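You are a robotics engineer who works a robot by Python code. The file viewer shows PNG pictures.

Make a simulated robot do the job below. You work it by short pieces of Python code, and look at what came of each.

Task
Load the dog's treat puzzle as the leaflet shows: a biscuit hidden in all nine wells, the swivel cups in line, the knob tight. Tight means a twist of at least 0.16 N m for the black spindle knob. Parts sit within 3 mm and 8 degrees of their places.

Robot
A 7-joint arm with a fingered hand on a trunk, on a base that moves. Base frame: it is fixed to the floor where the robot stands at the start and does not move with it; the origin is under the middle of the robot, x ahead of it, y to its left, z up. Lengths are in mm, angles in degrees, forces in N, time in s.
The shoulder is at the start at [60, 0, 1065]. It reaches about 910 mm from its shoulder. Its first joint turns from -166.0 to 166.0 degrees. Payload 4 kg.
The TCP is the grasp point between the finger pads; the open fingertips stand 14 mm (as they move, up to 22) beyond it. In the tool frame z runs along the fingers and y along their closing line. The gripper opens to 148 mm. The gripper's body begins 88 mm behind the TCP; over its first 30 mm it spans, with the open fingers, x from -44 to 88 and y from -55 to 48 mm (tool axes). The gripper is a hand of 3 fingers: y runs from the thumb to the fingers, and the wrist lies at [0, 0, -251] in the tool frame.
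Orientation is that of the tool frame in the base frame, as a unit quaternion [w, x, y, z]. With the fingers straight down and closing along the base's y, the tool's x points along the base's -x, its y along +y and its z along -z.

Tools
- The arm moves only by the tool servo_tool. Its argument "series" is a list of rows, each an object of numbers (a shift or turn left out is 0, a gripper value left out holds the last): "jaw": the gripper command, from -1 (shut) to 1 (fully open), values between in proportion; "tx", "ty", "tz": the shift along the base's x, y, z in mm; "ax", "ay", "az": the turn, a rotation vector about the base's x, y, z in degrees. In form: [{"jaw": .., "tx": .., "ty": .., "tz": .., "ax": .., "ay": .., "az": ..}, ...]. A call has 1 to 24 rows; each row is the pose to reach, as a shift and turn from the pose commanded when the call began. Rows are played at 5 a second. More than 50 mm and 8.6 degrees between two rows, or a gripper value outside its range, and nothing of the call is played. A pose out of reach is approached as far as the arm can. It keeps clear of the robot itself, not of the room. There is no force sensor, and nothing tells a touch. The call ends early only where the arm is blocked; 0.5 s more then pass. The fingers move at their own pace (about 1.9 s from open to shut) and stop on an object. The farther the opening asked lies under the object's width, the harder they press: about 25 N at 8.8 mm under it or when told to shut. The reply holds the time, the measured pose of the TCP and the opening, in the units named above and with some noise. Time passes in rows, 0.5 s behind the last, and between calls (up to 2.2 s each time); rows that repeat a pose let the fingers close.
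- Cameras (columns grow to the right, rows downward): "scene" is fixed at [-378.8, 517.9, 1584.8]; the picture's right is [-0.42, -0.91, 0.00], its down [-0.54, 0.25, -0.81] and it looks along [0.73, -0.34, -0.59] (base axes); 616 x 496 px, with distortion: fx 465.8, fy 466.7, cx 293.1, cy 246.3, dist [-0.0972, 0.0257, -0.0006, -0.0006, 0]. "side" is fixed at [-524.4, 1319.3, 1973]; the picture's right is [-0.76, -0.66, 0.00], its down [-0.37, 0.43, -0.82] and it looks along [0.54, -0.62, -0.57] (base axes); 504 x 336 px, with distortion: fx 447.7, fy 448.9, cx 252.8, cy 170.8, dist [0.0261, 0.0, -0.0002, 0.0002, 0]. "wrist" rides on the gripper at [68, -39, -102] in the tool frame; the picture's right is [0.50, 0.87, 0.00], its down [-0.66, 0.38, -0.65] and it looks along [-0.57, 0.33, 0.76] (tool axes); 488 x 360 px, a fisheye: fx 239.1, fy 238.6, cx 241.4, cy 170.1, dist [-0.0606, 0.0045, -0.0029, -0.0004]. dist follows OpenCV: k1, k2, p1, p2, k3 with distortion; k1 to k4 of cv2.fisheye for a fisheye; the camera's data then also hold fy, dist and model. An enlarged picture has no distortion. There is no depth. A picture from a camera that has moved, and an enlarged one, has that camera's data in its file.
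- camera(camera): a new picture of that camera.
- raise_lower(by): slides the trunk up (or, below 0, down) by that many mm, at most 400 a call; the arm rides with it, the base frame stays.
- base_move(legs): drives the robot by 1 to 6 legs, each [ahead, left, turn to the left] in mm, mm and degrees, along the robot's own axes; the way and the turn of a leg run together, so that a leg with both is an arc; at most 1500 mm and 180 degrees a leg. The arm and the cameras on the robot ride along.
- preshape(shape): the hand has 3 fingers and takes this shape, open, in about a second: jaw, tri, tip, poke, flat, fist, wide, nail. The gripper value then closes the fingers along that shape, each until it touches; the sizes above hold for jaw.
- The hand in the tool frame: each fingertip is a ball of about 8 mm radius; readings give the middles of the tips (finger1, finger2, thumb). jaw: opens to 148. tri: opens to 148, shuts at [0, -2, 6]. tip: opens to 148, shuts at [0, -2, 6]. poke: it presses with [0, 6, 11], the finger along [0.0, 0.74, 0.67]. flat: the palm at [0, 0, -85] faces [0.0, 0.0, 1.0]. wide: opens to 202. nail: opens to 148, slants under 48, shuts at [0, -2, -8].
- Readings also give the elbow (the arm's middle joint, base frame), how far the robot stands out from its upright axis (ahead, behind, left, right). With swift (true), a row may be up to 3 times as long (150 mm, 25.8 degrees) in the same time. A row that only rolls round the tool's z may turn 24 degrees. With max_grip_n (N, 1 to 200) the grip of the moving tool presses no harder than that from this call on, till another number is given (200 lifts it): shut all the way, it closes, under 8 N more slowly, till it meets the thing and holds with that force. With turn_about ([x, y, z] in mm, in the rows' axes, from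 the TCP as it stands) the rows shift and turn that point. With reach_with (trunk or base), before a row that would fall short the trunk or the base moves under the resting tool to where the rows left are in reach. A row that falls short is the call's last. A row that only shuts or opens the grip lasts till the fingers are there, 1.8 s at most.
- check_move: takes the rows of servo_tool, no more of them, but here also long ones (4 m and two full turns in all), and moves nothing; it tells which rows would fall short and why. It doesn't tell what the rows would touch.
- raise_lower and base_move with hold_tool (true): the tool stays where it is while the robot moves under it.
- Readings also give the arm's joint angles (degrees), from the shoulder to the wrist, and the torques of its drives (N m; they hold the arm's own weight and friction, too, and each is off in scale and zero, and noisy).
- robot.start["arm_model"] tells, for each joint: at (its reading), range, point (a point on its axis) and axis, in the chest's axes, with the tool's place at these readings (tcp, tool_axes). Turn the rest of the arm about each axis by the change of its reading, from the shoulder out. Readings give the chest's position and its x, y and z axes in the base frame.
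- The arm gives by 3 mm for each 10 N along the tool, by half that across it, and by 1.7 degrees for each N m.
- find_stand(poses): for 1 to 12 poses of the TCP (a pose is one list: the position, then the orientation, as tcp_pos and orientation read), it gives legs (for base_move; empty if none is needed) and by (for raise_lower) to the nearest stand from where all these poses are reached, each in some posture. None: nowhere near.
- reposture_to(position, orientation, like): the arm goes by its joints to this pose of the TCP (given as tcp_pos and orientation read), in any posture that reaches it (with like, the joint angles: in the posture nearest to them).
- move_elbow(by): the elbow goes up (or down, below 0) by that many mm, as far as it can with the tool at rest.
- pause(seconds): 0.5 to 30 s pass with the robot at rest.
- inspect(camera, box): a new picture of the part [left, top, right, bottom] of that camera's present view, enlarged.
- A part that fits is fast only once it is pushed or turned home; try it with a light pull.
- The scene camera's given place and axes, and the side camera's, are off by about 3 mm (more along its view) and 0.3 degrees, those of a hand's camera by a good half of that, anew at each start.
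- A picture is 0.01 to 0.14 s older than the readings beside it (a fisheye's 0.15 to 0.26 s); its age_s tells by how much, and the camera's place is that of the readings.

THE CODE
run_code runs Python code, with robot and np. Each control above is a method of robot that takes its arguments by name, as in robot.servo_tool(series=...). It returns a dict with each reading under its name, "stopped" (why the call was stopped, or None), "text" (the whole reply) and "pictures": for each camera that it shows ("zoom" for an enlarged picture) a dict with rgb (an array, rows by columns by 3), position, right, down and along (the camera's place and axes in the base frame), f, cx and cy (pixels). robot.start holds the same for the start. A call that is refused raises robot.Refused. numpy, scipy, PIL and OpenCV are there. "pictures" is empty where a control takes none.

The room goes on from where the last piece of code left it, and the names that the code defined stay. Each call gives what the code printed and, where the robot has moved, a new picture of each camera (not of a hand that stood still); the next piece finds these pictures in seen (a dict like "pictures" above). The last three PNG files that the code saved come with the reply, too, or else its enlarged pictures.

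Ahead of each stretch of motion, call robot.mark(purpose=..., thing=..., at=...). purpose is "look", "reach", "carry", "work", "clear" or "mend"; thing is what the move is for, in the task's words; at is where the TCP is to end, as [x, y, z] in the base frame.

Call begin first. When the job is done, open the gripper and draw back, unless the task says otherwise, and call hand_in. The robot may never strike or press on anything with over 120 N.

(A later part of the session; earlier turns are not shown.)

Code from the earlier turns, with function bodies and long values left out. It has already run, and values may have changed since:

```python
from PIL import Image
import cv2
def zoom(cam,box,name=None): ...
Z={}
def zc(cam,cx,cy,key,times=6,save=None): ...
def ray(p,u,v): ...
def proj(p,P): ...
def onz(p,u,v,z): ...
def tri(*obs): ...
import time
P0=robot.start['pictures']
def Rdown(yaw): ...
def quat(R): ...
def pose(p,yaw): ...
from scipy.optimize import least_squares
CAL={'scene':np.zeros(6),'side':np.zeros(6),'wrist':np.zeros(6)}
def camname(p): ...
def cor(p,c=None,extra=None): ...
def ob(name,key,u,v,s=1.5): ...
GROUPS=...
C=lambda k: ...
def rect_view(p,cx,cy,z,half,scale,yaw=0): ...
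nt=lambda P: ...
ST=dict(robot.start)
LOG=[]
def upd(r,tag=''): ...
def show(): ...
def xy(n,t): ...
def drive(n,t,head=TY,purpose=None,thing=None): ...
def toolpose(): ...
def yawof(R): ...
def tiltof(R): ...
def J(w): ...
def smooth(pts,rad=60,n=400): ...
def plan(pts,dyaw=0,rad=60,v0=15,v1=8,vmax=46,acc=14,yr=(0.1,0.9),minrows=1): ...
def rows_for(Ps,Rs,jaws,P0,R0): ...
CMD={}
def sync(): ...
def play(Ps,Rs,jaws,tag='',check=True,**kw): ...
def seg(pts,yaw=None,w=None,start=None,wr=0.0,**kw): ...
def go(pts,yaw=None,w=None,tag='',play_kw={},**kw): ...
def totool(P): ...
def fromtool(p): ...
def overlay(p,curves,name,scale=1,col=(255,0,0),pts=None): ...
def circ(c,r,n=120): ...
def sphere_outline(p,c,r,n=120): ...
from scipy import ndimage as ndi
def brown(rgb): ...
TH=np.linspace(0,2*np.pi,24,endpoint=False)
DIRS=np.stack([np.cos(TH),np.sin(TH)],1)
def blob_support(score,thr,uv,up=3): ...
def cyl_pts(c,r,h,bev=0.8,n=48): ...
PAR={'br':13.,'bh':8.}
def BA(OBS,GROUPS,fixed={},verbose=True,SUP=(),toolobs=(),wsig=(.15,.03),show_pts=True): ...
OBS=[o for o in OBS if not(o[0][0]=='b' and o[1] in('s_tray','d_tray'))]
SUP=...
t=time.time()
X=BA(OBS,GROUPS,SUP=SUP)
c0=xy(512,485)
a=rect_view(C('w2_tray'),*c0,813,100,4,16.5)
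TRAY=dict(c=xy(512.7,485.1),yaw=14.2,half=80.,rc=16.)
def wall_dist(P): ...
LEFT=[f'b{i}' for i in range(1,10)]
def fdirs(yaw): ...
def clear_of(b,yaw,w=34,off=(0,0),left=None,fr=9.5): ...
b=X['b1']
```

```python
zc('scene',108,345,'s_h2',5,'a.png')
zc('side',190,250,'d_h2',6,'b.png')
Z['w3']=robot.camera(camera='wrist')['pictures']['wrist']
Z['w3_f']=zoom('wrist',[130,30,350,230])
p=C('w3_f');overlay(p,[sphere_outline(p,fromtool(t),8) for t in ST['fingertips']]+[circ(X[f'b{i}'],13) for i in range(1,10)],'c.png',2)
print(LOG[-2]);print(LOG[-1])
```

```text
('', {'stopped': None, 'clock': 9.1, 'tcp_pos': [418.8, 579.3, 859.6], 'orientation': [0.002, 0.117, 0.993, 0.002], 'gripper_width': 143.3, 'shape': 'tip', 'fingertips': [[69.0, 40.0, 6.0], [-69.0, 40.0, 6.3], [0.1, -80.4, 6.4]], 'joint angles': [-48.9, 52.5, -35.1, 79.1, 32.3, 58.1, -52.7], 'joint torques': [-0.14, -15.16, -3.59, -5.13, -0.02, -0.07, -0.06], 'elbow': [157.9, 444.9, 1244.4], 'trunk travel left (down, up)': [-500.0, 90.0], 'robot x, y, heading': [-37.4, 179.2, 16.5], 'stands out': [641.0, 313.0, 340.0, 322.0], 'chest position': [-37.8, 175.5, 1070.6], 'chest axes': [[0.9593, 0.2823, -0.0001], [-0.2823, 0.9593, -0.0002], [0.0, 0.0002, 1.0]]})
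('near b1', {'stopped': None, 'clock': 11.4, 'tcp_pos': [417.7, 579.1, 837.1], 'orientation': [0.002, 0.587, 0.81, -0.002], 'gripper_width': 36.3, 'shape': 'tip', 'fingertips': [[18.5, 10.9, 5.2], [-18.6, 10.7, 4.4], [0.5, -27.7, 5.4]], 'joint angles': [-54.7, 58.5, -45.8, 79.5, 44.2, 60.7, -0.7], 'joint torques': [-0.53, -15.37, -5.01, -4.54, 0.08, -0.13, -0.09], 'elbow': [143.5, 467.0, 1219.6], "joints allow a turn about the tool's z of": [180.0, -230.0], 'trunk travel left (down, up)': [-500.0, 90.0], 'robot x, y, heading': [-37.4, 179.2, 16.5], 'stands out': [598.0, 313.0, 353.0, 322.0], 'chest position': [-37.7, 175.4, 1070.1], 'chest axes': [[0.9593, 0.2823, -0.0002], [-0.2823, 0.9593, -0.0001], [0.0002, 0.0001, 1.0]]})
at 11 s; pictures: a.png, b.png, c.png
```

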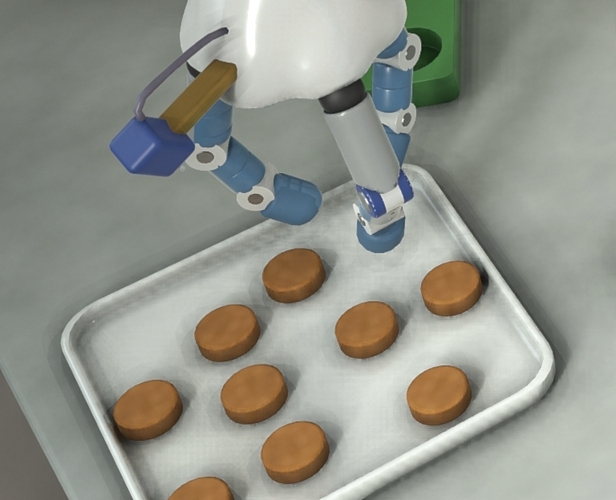

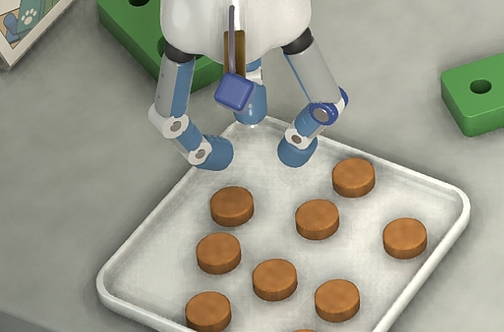

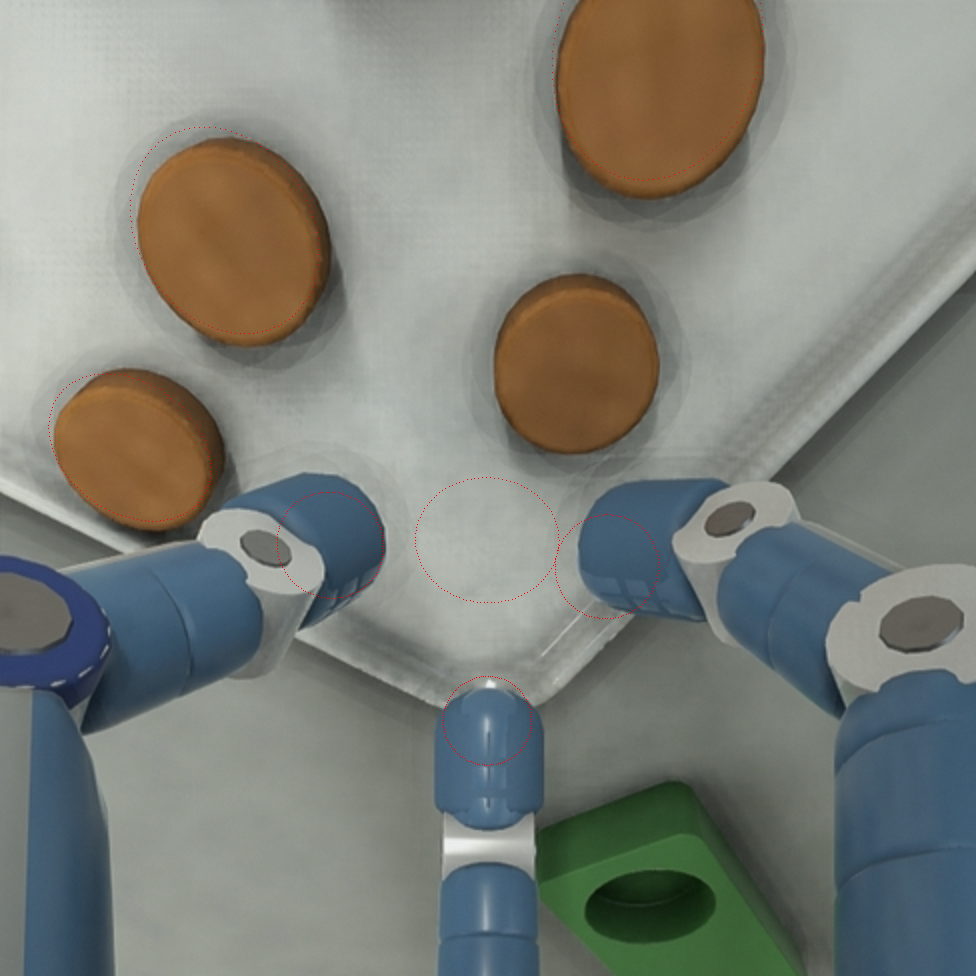

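```python
zc('scene',107,370,'s_tray3',5)
a=rect_view(C('s_tray'),*c0,813,100,4,16.5);b=rect_view(C('s_tray3'),*c0,813,100,4,16.5)
Image.fromarray(np.hstack([a,b])).save('a.png')
Image.fromarray(np.clip(128+2*(a.astype(int)-b),0,255).astype(np.uint8)).save('b.png')
print(toolpose()[0],ST['tcp_pos'])
for n,a_,b_,c_ in [('f1 dist',(C('w3_f'),365,259),(C('s_h2'),255,198),(C('d_h2'),199,153)),('f1 mid',(C('w3_f'),461,311),(C('s_h2'),207,156),(C('d_h2'),175,126))]:
    P,e=tri(a_,b_,c_);print(n,totool(P),P,e)
for n,a_,c_ in [('th dist',(C('w3_f'),132,274),(C('d_h2'),297,139))]:
    P,e=tri(a_,c_);print(n,totool(P),P,e)
p=C('s_h2');overlay(p,[sphere_outline(p,fromtool(t),8) for t in ST['fingertips']]+[circ(X[f'b{i}'],13) for i in range(1,10)],'c.png',2)
```

```text
[418.6 578.  838.5] [417.7, 579.1, 837.1]
f1 dist [37.8 13.6 -6.8] [419.8 618.2 845.1] [1.7499880419224738, 0.7653355396576464, 1.0924950477344362]
f1 mid [ 49.3  19.  -38.2] [421.4 631.  876.5] [1.9054190982759838, 1.0679892333785566, 0.8917789262900376]
th dist [  5.4 -36.5  -8.8] [382.2 571.9 847.3] [0.5807162192545355, 0.5807162192548746]
at 11 s; pictures: a.png, b.png, c.png
```

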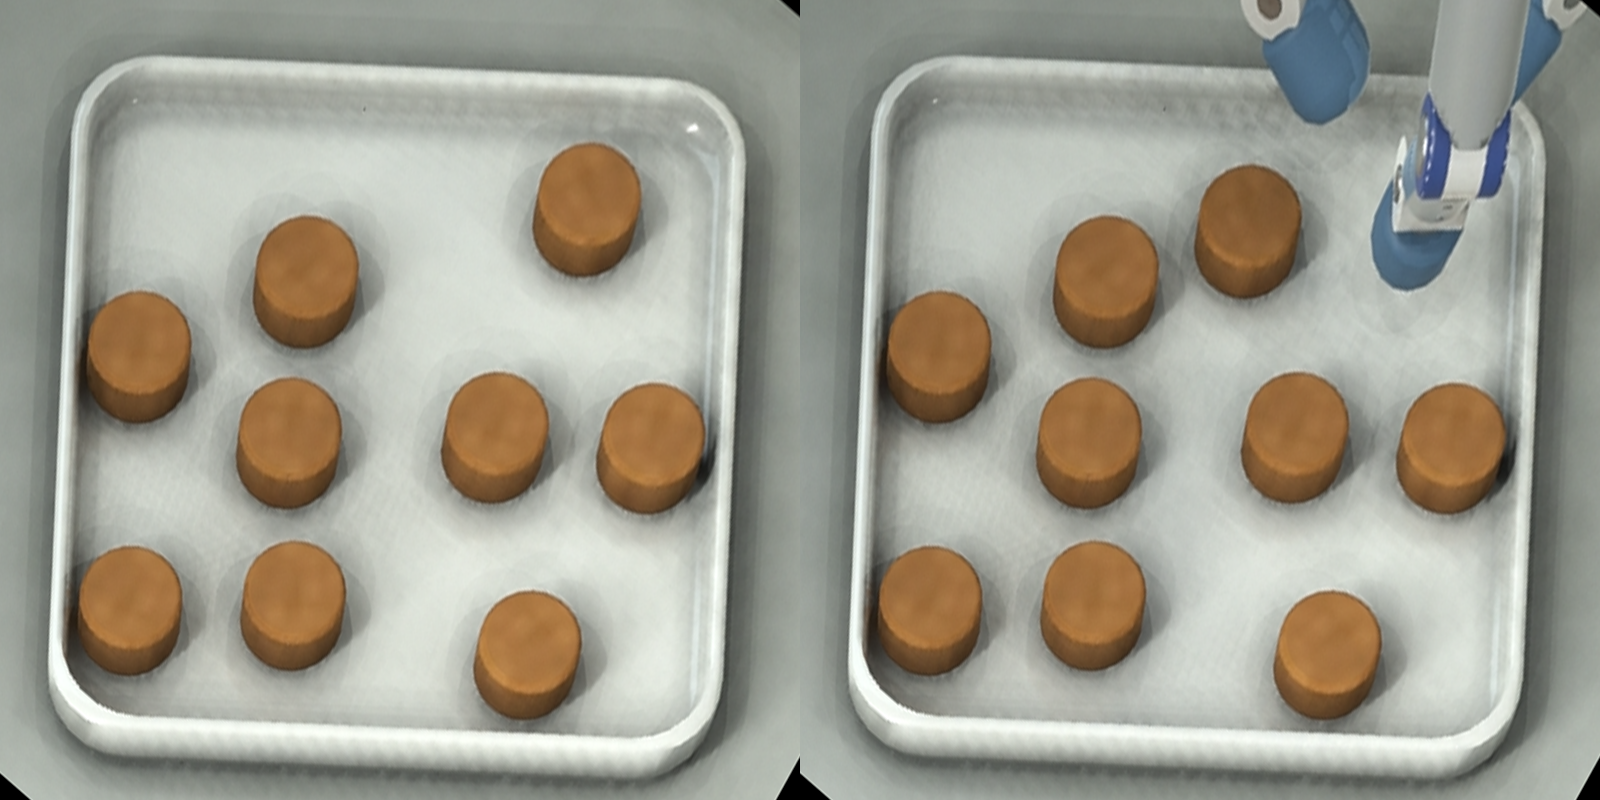

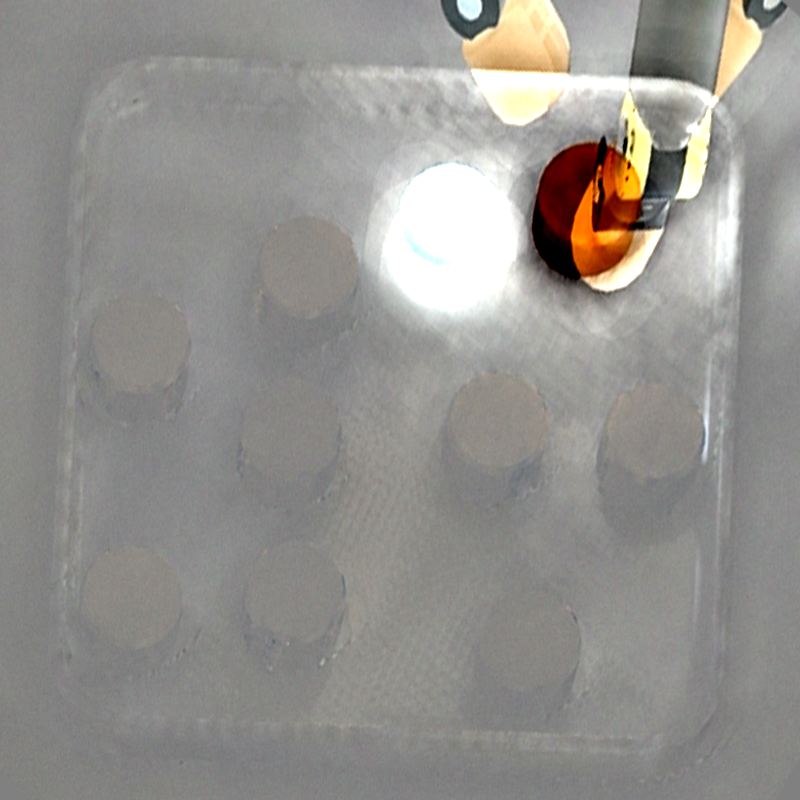

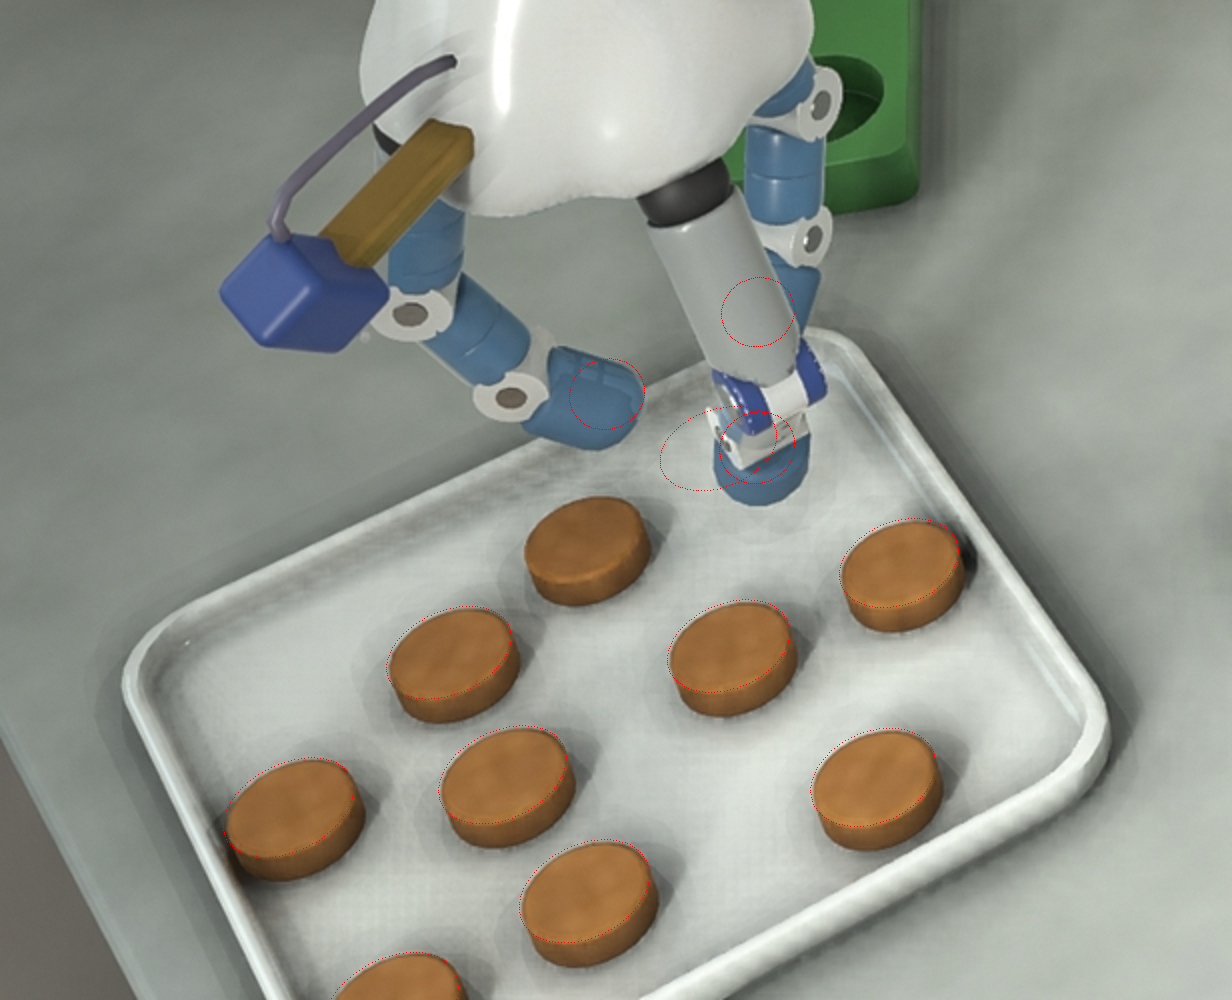

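```python
r=upd(robot.pause(seconds=0.5));show();print(toolpose()[0],yawof(ST['R']),tiltof(ST['R']))
Z['w4']=ST['wp']
Z['w4_f']=zoom('wrist',[130,30,350,230])
p=C('w4_f');overlay(p,[sphere_outline(p,fromtool(t),8) for t in ST['fingertips']]+[circ(X[f'b{i}'],13) for i in range(1,10)],'c.png',2)
zc('scene',108,335,'s_h3',6,'a.png')
zc('side',190,240,'d_h3',6,'b.png');
```

```text
t 11.9 tcp [417.5, 578.9, 837.3] w 33.1 tips [[22.5, 12.5, 5.3], [-21.0, 11.5, 6.3], [-0.2, -25.0, 6.6]] 
 j [-54.7, 58.5, -45.8, 79.5, 44.2, 60.6, -0.6] tq [-0.13, -15.12, -4.83, -4.47, 0.0, -0.08, -0.08] 
 base [-37.4, 179.2, 16.5] chest [-37.9, 175.5, 1070.1] elbow [143.5, 467.0, 1219.6]
[418.4 577.9 838.7] -72.0279399483996 [-0.2 -0.   0. ]
at 12 s; pictures: scene, wrist, side, c.png, a.png, b.png
```

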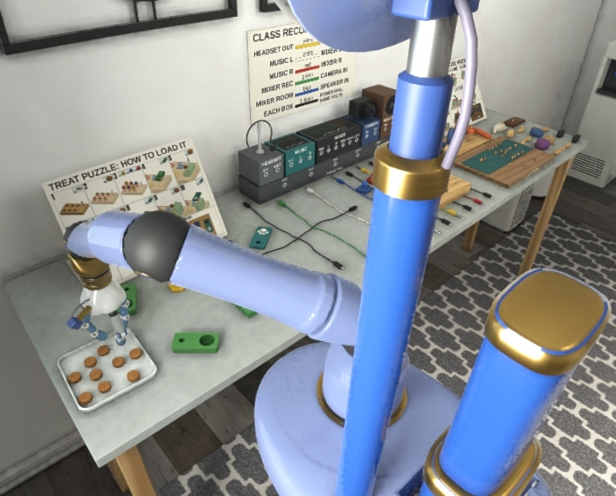

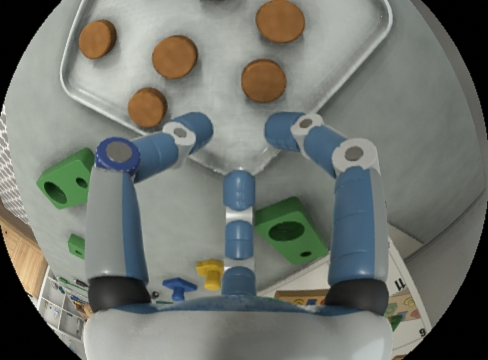

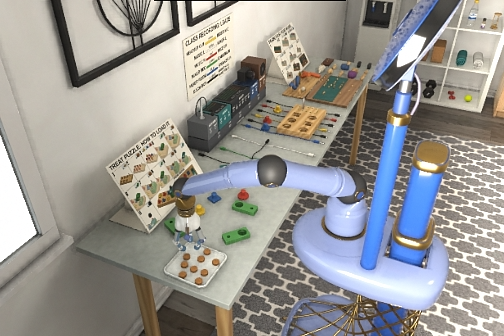

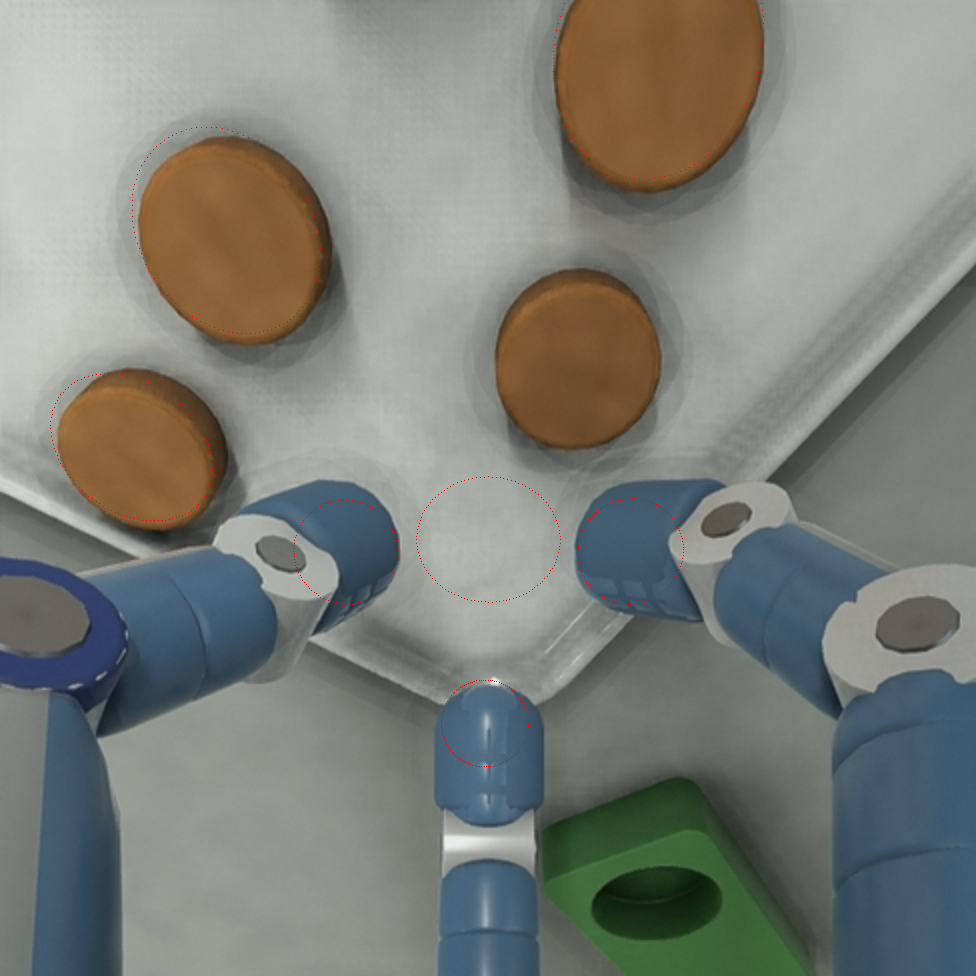

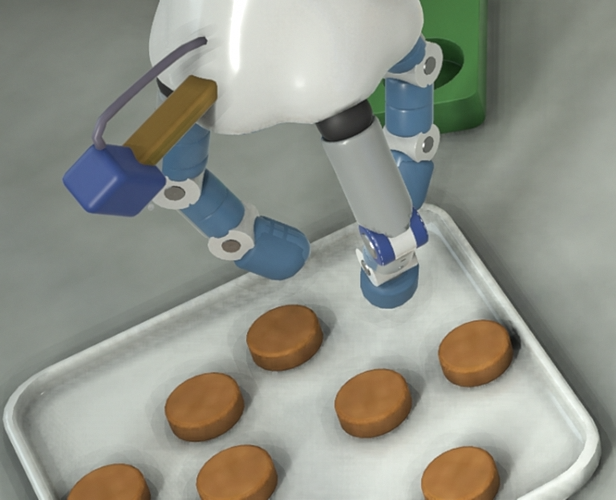

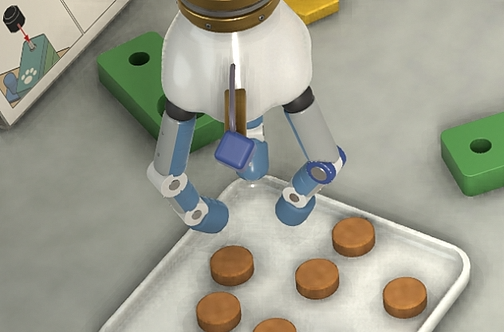

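```python
def zat(cam,P,key,times=6,save=None):
    p=cor(ST['wp'] if cam=='wrist' else P0[cam]);u,v=proj(p,np.array(P,float));return zc(cam,u,v,key,times,save)
X['b1n']=onz(C('w4'),264,82,812.8);print(X['b1n'],nt(X['b1n']))
zat('side',[355,610,812],'d_tray3')
def addsup(n,k,thr=0.25):
    p=C(k);s=blob_support(brown(p['rgb']),thr,proj(p,X[n]))
    if s is None: print('no blob',n,k);return
    SUP.append((n,k,s[0],s[1]))
for n in ['b1n','b2','b3','b4','b5']:
    zat('wrist',X[n],'w4_'+n,5);addsup(n,'w4_'+n)
addsup('b1n','s_tray3');addsup('b1n','d_tray3')
GROUPS[0].append('b1n')
SUP=[s for s in SUP if not(s[0]=='b9' and s[1]=='s_tray2')]
ob('c1w','w2_c1',274,219);ob('c1h','w2_c1',228,322)
X=BA(OBS,GROUPS,SUP=SUP,wsig=(.7,.12))
```

```text
[402.7 611.  812.8] [559.6 471.5]
cost 73.67504963147867 751 {'br': np.float64(12.8707311863429), 'bh': np.float64(9.271210907125482)}
scene [1.94, 0.01, -6.67, 0.18, 0.25, -0.14] [2.05, 2.13, 2.53, 0.1, 0.09, 0.09]
side [-0.37, -0.53, 5.64, -0.09, 0.06, 0.06] [2.46, 2.45, 3.96, 0.08, 0.08, 0.12]
wrist [0.4, -0.77, -0.88, 0.04, 0.04, 0.01] [0.91, 1.4, 1.64, 0.1, 0.1, 0.1]
B1 [566.9 305.  832. ] [1.  1.  2.1]
B2 [ 784.1 -295.1  832. ] [2.2 1.9 2.1]
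R1 [488.7 212.5 832. ] [1.  1.  2.1]
R2 [ 825.1 -359.2  832. ] [2.4 2.1 2.1]
Y1 [553.7 404.6 832. ] [1.1 1.1 2.1]
Y2 [ 861.8 -493.5  832. ] [2.8 2.7 2.1]
b1 [417.1 578.5 813.2] [0.9 0.9 2. ]
b1n [402.  610.4 813.2] [0.9 0.9 2. ]
b2 [364.3 546.  813.2] [0.9 0.9 2. ]
b3 [355.7 584.4 813.2] [0.9 0.9 2. ]
b4 [305.6 561.  813.2] [1.  0.9 2. ]
b5 [379.7 641.1 813.2] [0.9 1.  2. ]
b6 [339.6 633.6 813.2] [1. 1. 2.]
b7 [300.7 621.1 813.2] [1. 1. 2.]
b8 [349.7 676.2 813.2] [1. 1. 2.]
b9 [285.6 657.2 813.2] [2.2 4.6 2. ]
c1h [578.1 530.3 817.5] [1.2 1.  2.1]
c1w [522.9 540.  817.5] [1.1 1.  2.1]
c2h [354.1 443.8 817.5] [1.2 1.  2.1]
c2w [331.6 393.  817.5] [1.2 1.  2.1]
c3h [397.  263.8 817.5] [1.1 1.  2.1]
c3w [450.6 279.1 817.5] [1.1 1.  2.1]
hexA [ 683.4 -345.   834. ] [2.3 2.  2.3]
knob [658.3 235.5 820. ] [1.2 1.1 2.2]
lidhole [638.6 150.8 810.6] [1.2 1.1 2.2]
paw [689.7 114.  810.6] [1.3 1.1 2.2]
roundA [ 702.1 -411.6  834. ] [2.7 2.6 2.3]
roundB [ 597.1 -370.   834. ] [2.1 2.  2.3]
spbase [ 734.  -559.2  834. ] [3.  3.  2.3]
sqA [ 721.7 -479.2  834. ] [2.9 2.8 2.3]
sqB [ 616.3 -436.9  834. ] [2.6 2.6 2.3]
[('lidhole', 'w0_p1', [-0.2, -3.4])]
at 12 s; pictures: 093_zoom.png, 094_zoom.png, 095_zoom.png
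```

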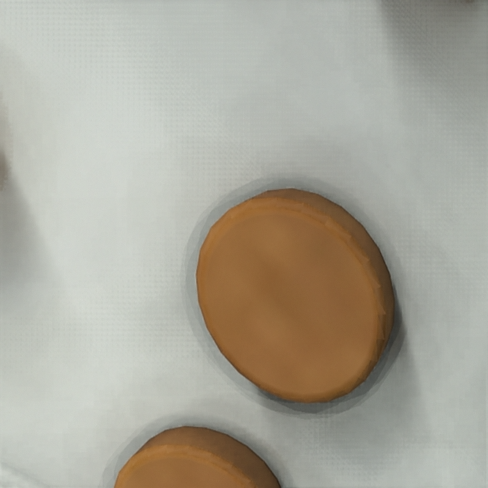

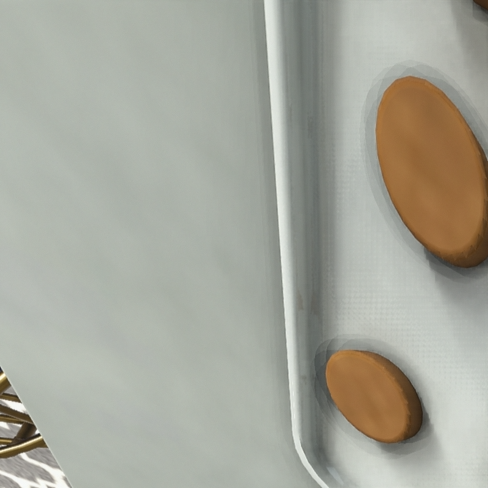

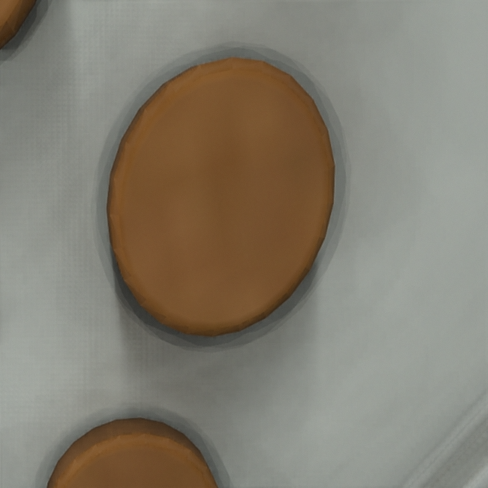

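```python
BZ=813.2
def fit_bis(keys,x0,z=None,r=12.9,h=9.2,thr=0.25):
    if isinstance(keys,str): keys=[keys]
    data=[]
    for k in keys:
        p=C(k);s=blob_support(brown(p['rgb']),thr,proj(p,np.array(x0,float)))
        if s is not None: data.append((p,s))
    if not data: return None,99
    def f(x):
        c=[x[0],x[1],x[2] if z is None else z]
        return np.concatenate([((proj(p,cyl_pts(c,r,h))@DIRS.T).max(0)-s[0])[s[1]] for p,s in data])
    s=least_squares(f,np.array(x0,float)[:3 if z is None else 2],loss='soft_l1')
    return np.array([s.x[0],s.x[1],s.x[2] if z is None else z]),float(np.sqrt((s.fun**2).mean()))
print(fit_bis('w4_b1n',X['b1n'],BZ),fit_bis('w4_b1n',X['b1n']))
X['b1_old']=X['b1'].copy()
LEFT=['b1n']+[f'b{i}' for i in range(2,10)]
def rel(T):  # target given in the frame of the last wrist picture -> command frame
    return np.array(T,float)+(CMD['P']-ST['P'])
b,_=fit_bis('w4_b1n',X['b1n'],BZ)
T=rel([b[0],b[1],819.5]);print(T,clear_of('b1n',-84))
robot.mark(purpose='reach',thing='biscuit',at=[float(b[0]),float(b[1]),818.])
go([[T[0],T[1],838],T],yaw=-84,tag='down b1',rad=8,v0=8,v1=2,acc=4,yr=(0,0.6));show()
Z['w5_f']=zoom('wrist',[170,80,310,200])
p=C('w5_f');overlay(p,[sphere_outline(p,fromtool(t),8) for t in ST['fingertips']]+[circ(X['b1n'],13)],'c.png',2)
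zat('scene',X['b1n']+[0,0,10],'s_h5',6,'a.png');zat('side',X['b1n'],'d_h5',6,'b.png');
```

```text
(array([402.4, 610.1, 813.2]), 0.4286221041650516) (array([402.3, 610.2, 813.6]), 0.27378964829030833)
[400.6 611.8 819.8] (np.float64(8.381512888319286), np.float64(9.256102904373293), np.float64(3.999999999999968))
down b1 rows 6 clock 13.4 P [400.8 610.3 818.9] err [0.17, -1.47, -0.86] yaw -84.10 tilt [-0.15, -0.05] w 33.1 read-cam [0.1 1.  0.1]
t 13.4 tcp [400.9, 611.3, 819.0] w 33.1 tips [[22.5, 12.5, 5.3], [-21.5, 12.0, 5.8], [-0.2, -25.0, 6.6]] 
 j [-57.2, 62.4, -46.2, 75.7, 46.4, 61.2, 15.0] tq [0.01, -15.0, -4.41, -4.43, 0.09, -0.08, -0.06] 
 base [-37.4, 179.2, 16.5] chest [-37.7, 175.4, 1070.8] elbow [134.2, 484.3, 1198.8]
at 13 s; pictures: scene, wrist, side, c.png, a.png, b.png
```

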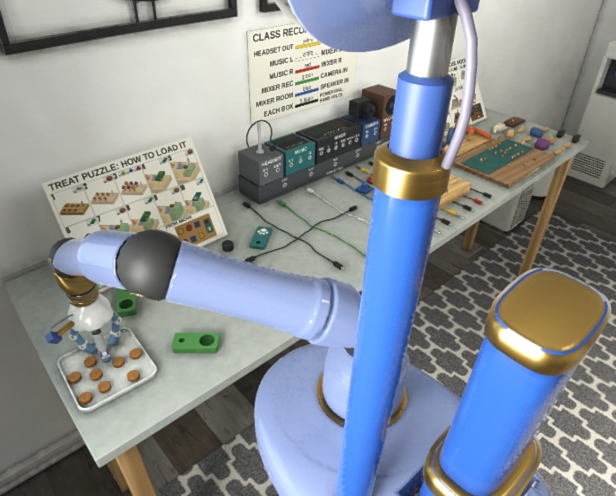

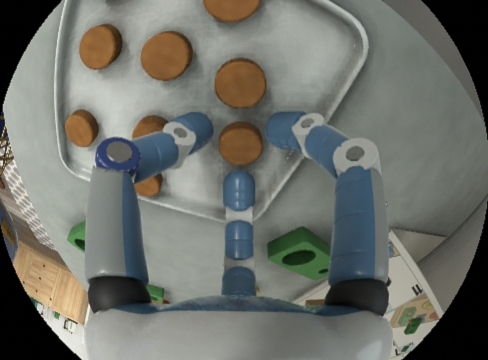

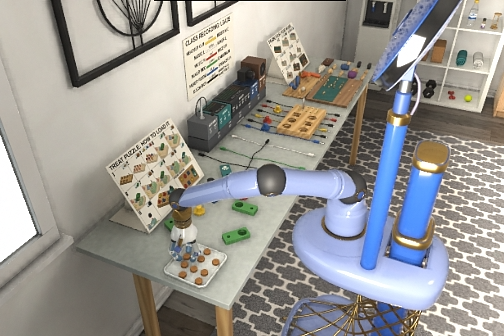

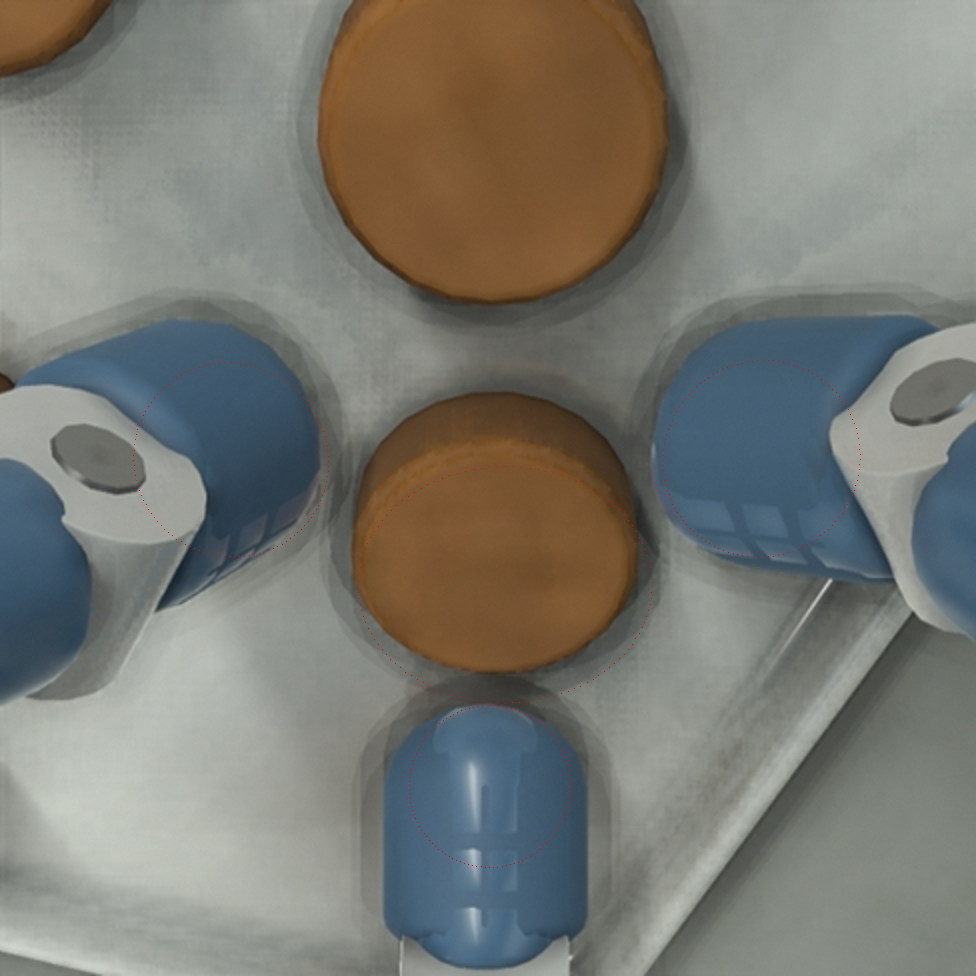

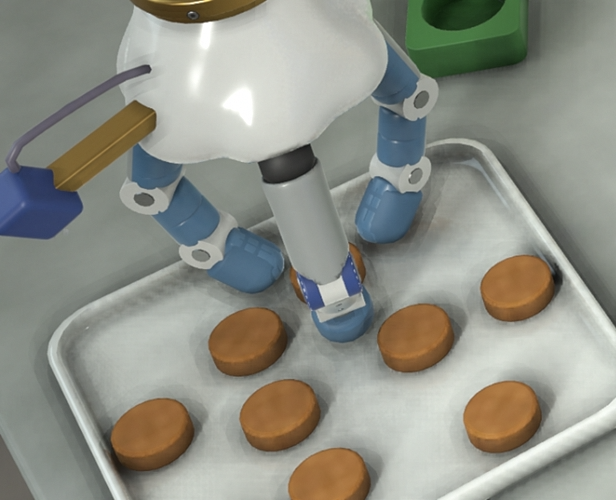

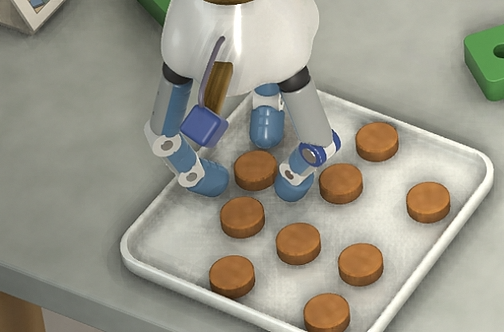

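```python
P=CMD['P']+[0.3,0,-1.3];R=CMD['R']
robot.mark(purpose='reach',thing='biscuit',at=[402.,610.,818.])
play([P,P],[R,R],[None,-1],tag='pinch',max_grip_n=5);show()
Z['w6_f']=zoom('wrist',[170,80,310,200],'c.png')
zat('scene',X['b1n']+[0,0,10],'s_h6',6,'a.png');zat('side',X['b1n'],'d_h6',6,'b.png');
```

```text
pinch rows 2 clock 14.2 P [400.6 610.3 819.3] err [-0.35, -1.48, 0.87] yaw -84.07 tilt [-0.11, -0.02] w 18.0 read-cam [0.2 1.1 0.1]
t 14.2 tcp [400.8, 611.4, 819.4] w 18.0 tips [[17.8, 10.4, 6.1], [-16.0, 9.7, 7.0], [-0.2, -17.6, 7.0]] 
 j [-57.2, 62.4, -46.1, 75.7, 46.4, 61.2, 15.0] tq [-0.36, -13.83, -3.99, -3.4, 0.03, -0.17, -0.03] 
 base [-37.4, 179.2, 16.5] chest [-38.0, 175.3, 1070.8] elbow [134.2, 484.3, 1198.8]
at 14 s; pictures: scene, wrist, side, c.png, a.png, b.png
```

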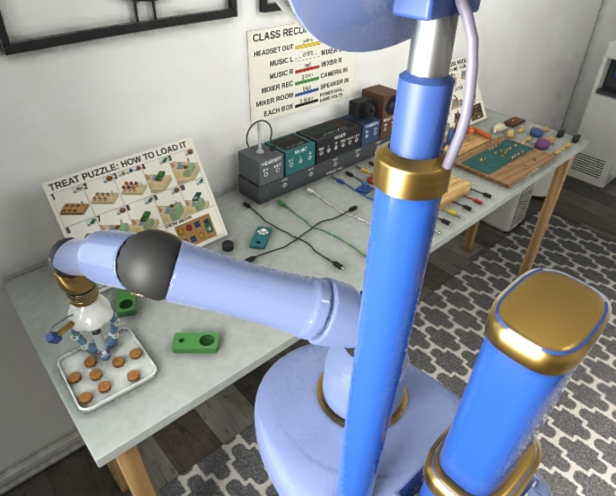

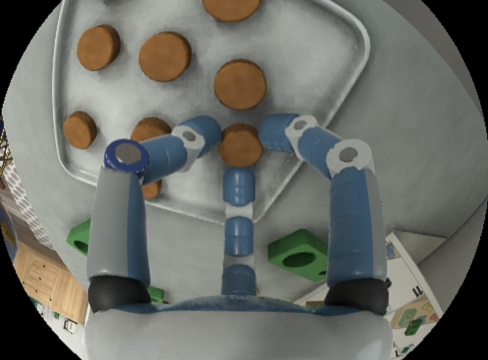

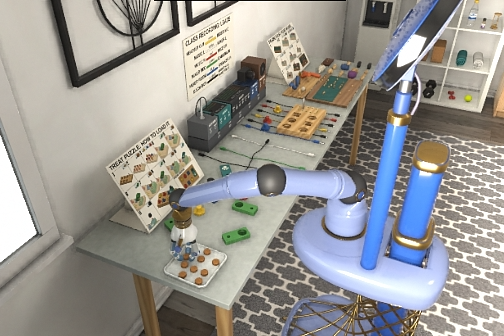

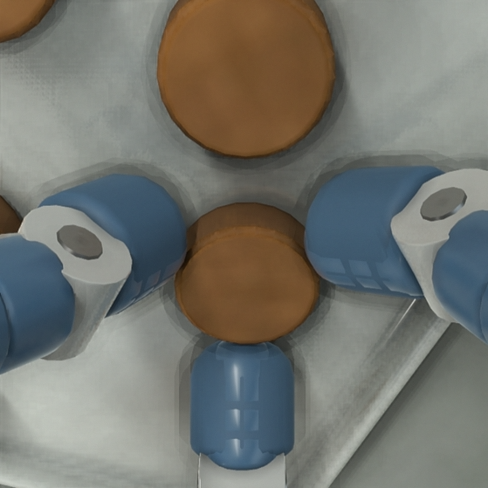

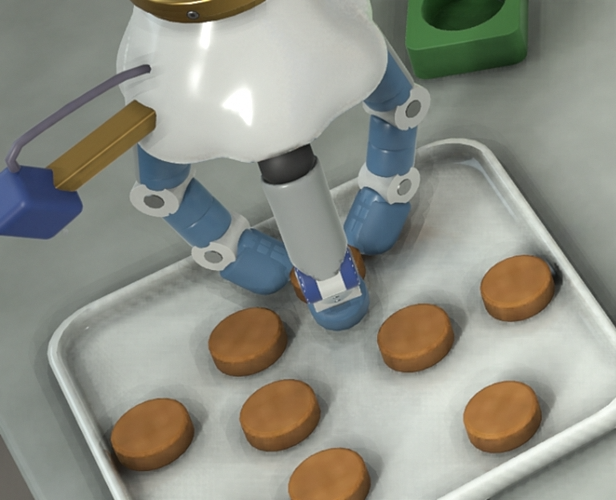

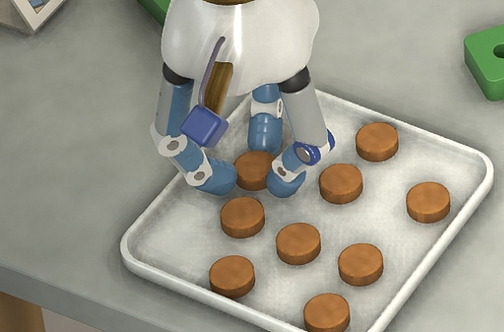

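```python
r=upd(robot.pause(seconds=0.5));show();print(toolpose()[0],yawof(ST['R']),tiltof(ST['R']))
Z['w7_f']=zoom('wrist',[185,95,295,205])
p=C('w7_f');overlay(p,[sphere_outline(p,fromtool(t),8) for t in ST['fingertips']]+[circ(X['b1n'],13)],'c.png',2)
for n in ['b5','b6','b7','b4','b8']:
    zat('wrist',X[n],'w7_'+n,5);print(n,X[n],fit_bis('w7_'+n,X[n]),fit_bis('w7_'+n,X[n],BZ))
p=zat('scene',X['b1n']+[0,0,10],'s_h7',6);p=C('s_h7');overlay(p,[sphere_outline(p,fromtool(t),8) for t in ST['fingertips']]+[circ(X['b1n'],13)],'a.png',2)
p=zat('side',X['b1n'],'d_h7',6);p=C('d_h7');overlay(p,[sphere_outline(p,fromtool(t),8) for t in ST['fingertips']]+[circ(X['b1n'],13)],'b.png',3);
```

```text
t 14.7 tcp [400.8, 611.4, 818.7] w 20.1 tips [[17.8, 10.4, 6.1], [-15.5, 8.5, 6.0], [-0.5, -17.1, 6.4]] 
 j [-57.2, 62.5, -46.1, 75.7, 46.5, 61.2, 15.0] tq [0.1, -14.17, -4.29, -3.84, 0.03, -0.19, -0.06] 
 base [-37.4, 179.2, 16.5] chest [-37.9, 175.4, 1070.7] elbow [134.2, 484.3, 1198.8]
[400.5 610.4 818.6] -84.07431192240121 [-0.1 -0.  -0. ]
b5 [379.7 641.1 813.2] (array([378.1, 641.2, 812.7]), 0.2861602436139515) (array([378. , 641.3, 813.2]), 0.617499053236036)
b6 [339.6 633.6 813.2] (array([338. , 633.7, 812.6]), 0.31761717084407554) (array([338.1, 633.9, 813.2]), 0.7179439097974277)
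b7 [300.7 621.1 813.2] (array([298.7, 620.8, 812.1]), 0.22872690496870518) (array([299.3, 621.3, 813.2]), 0.5370459253743972)
b4 [305.6 561.  813.2] (array([304. , 561.2, 812.7]), 0.4458689102119681) (array([304.3, 561.6, 813.2]), 0.5115601022004186)
b8 [349.7 676.2 813.2] (None, 99) (None, 99)
at 15 s; pictures: scene, wrist, side, c.png, a.png, b.png
```

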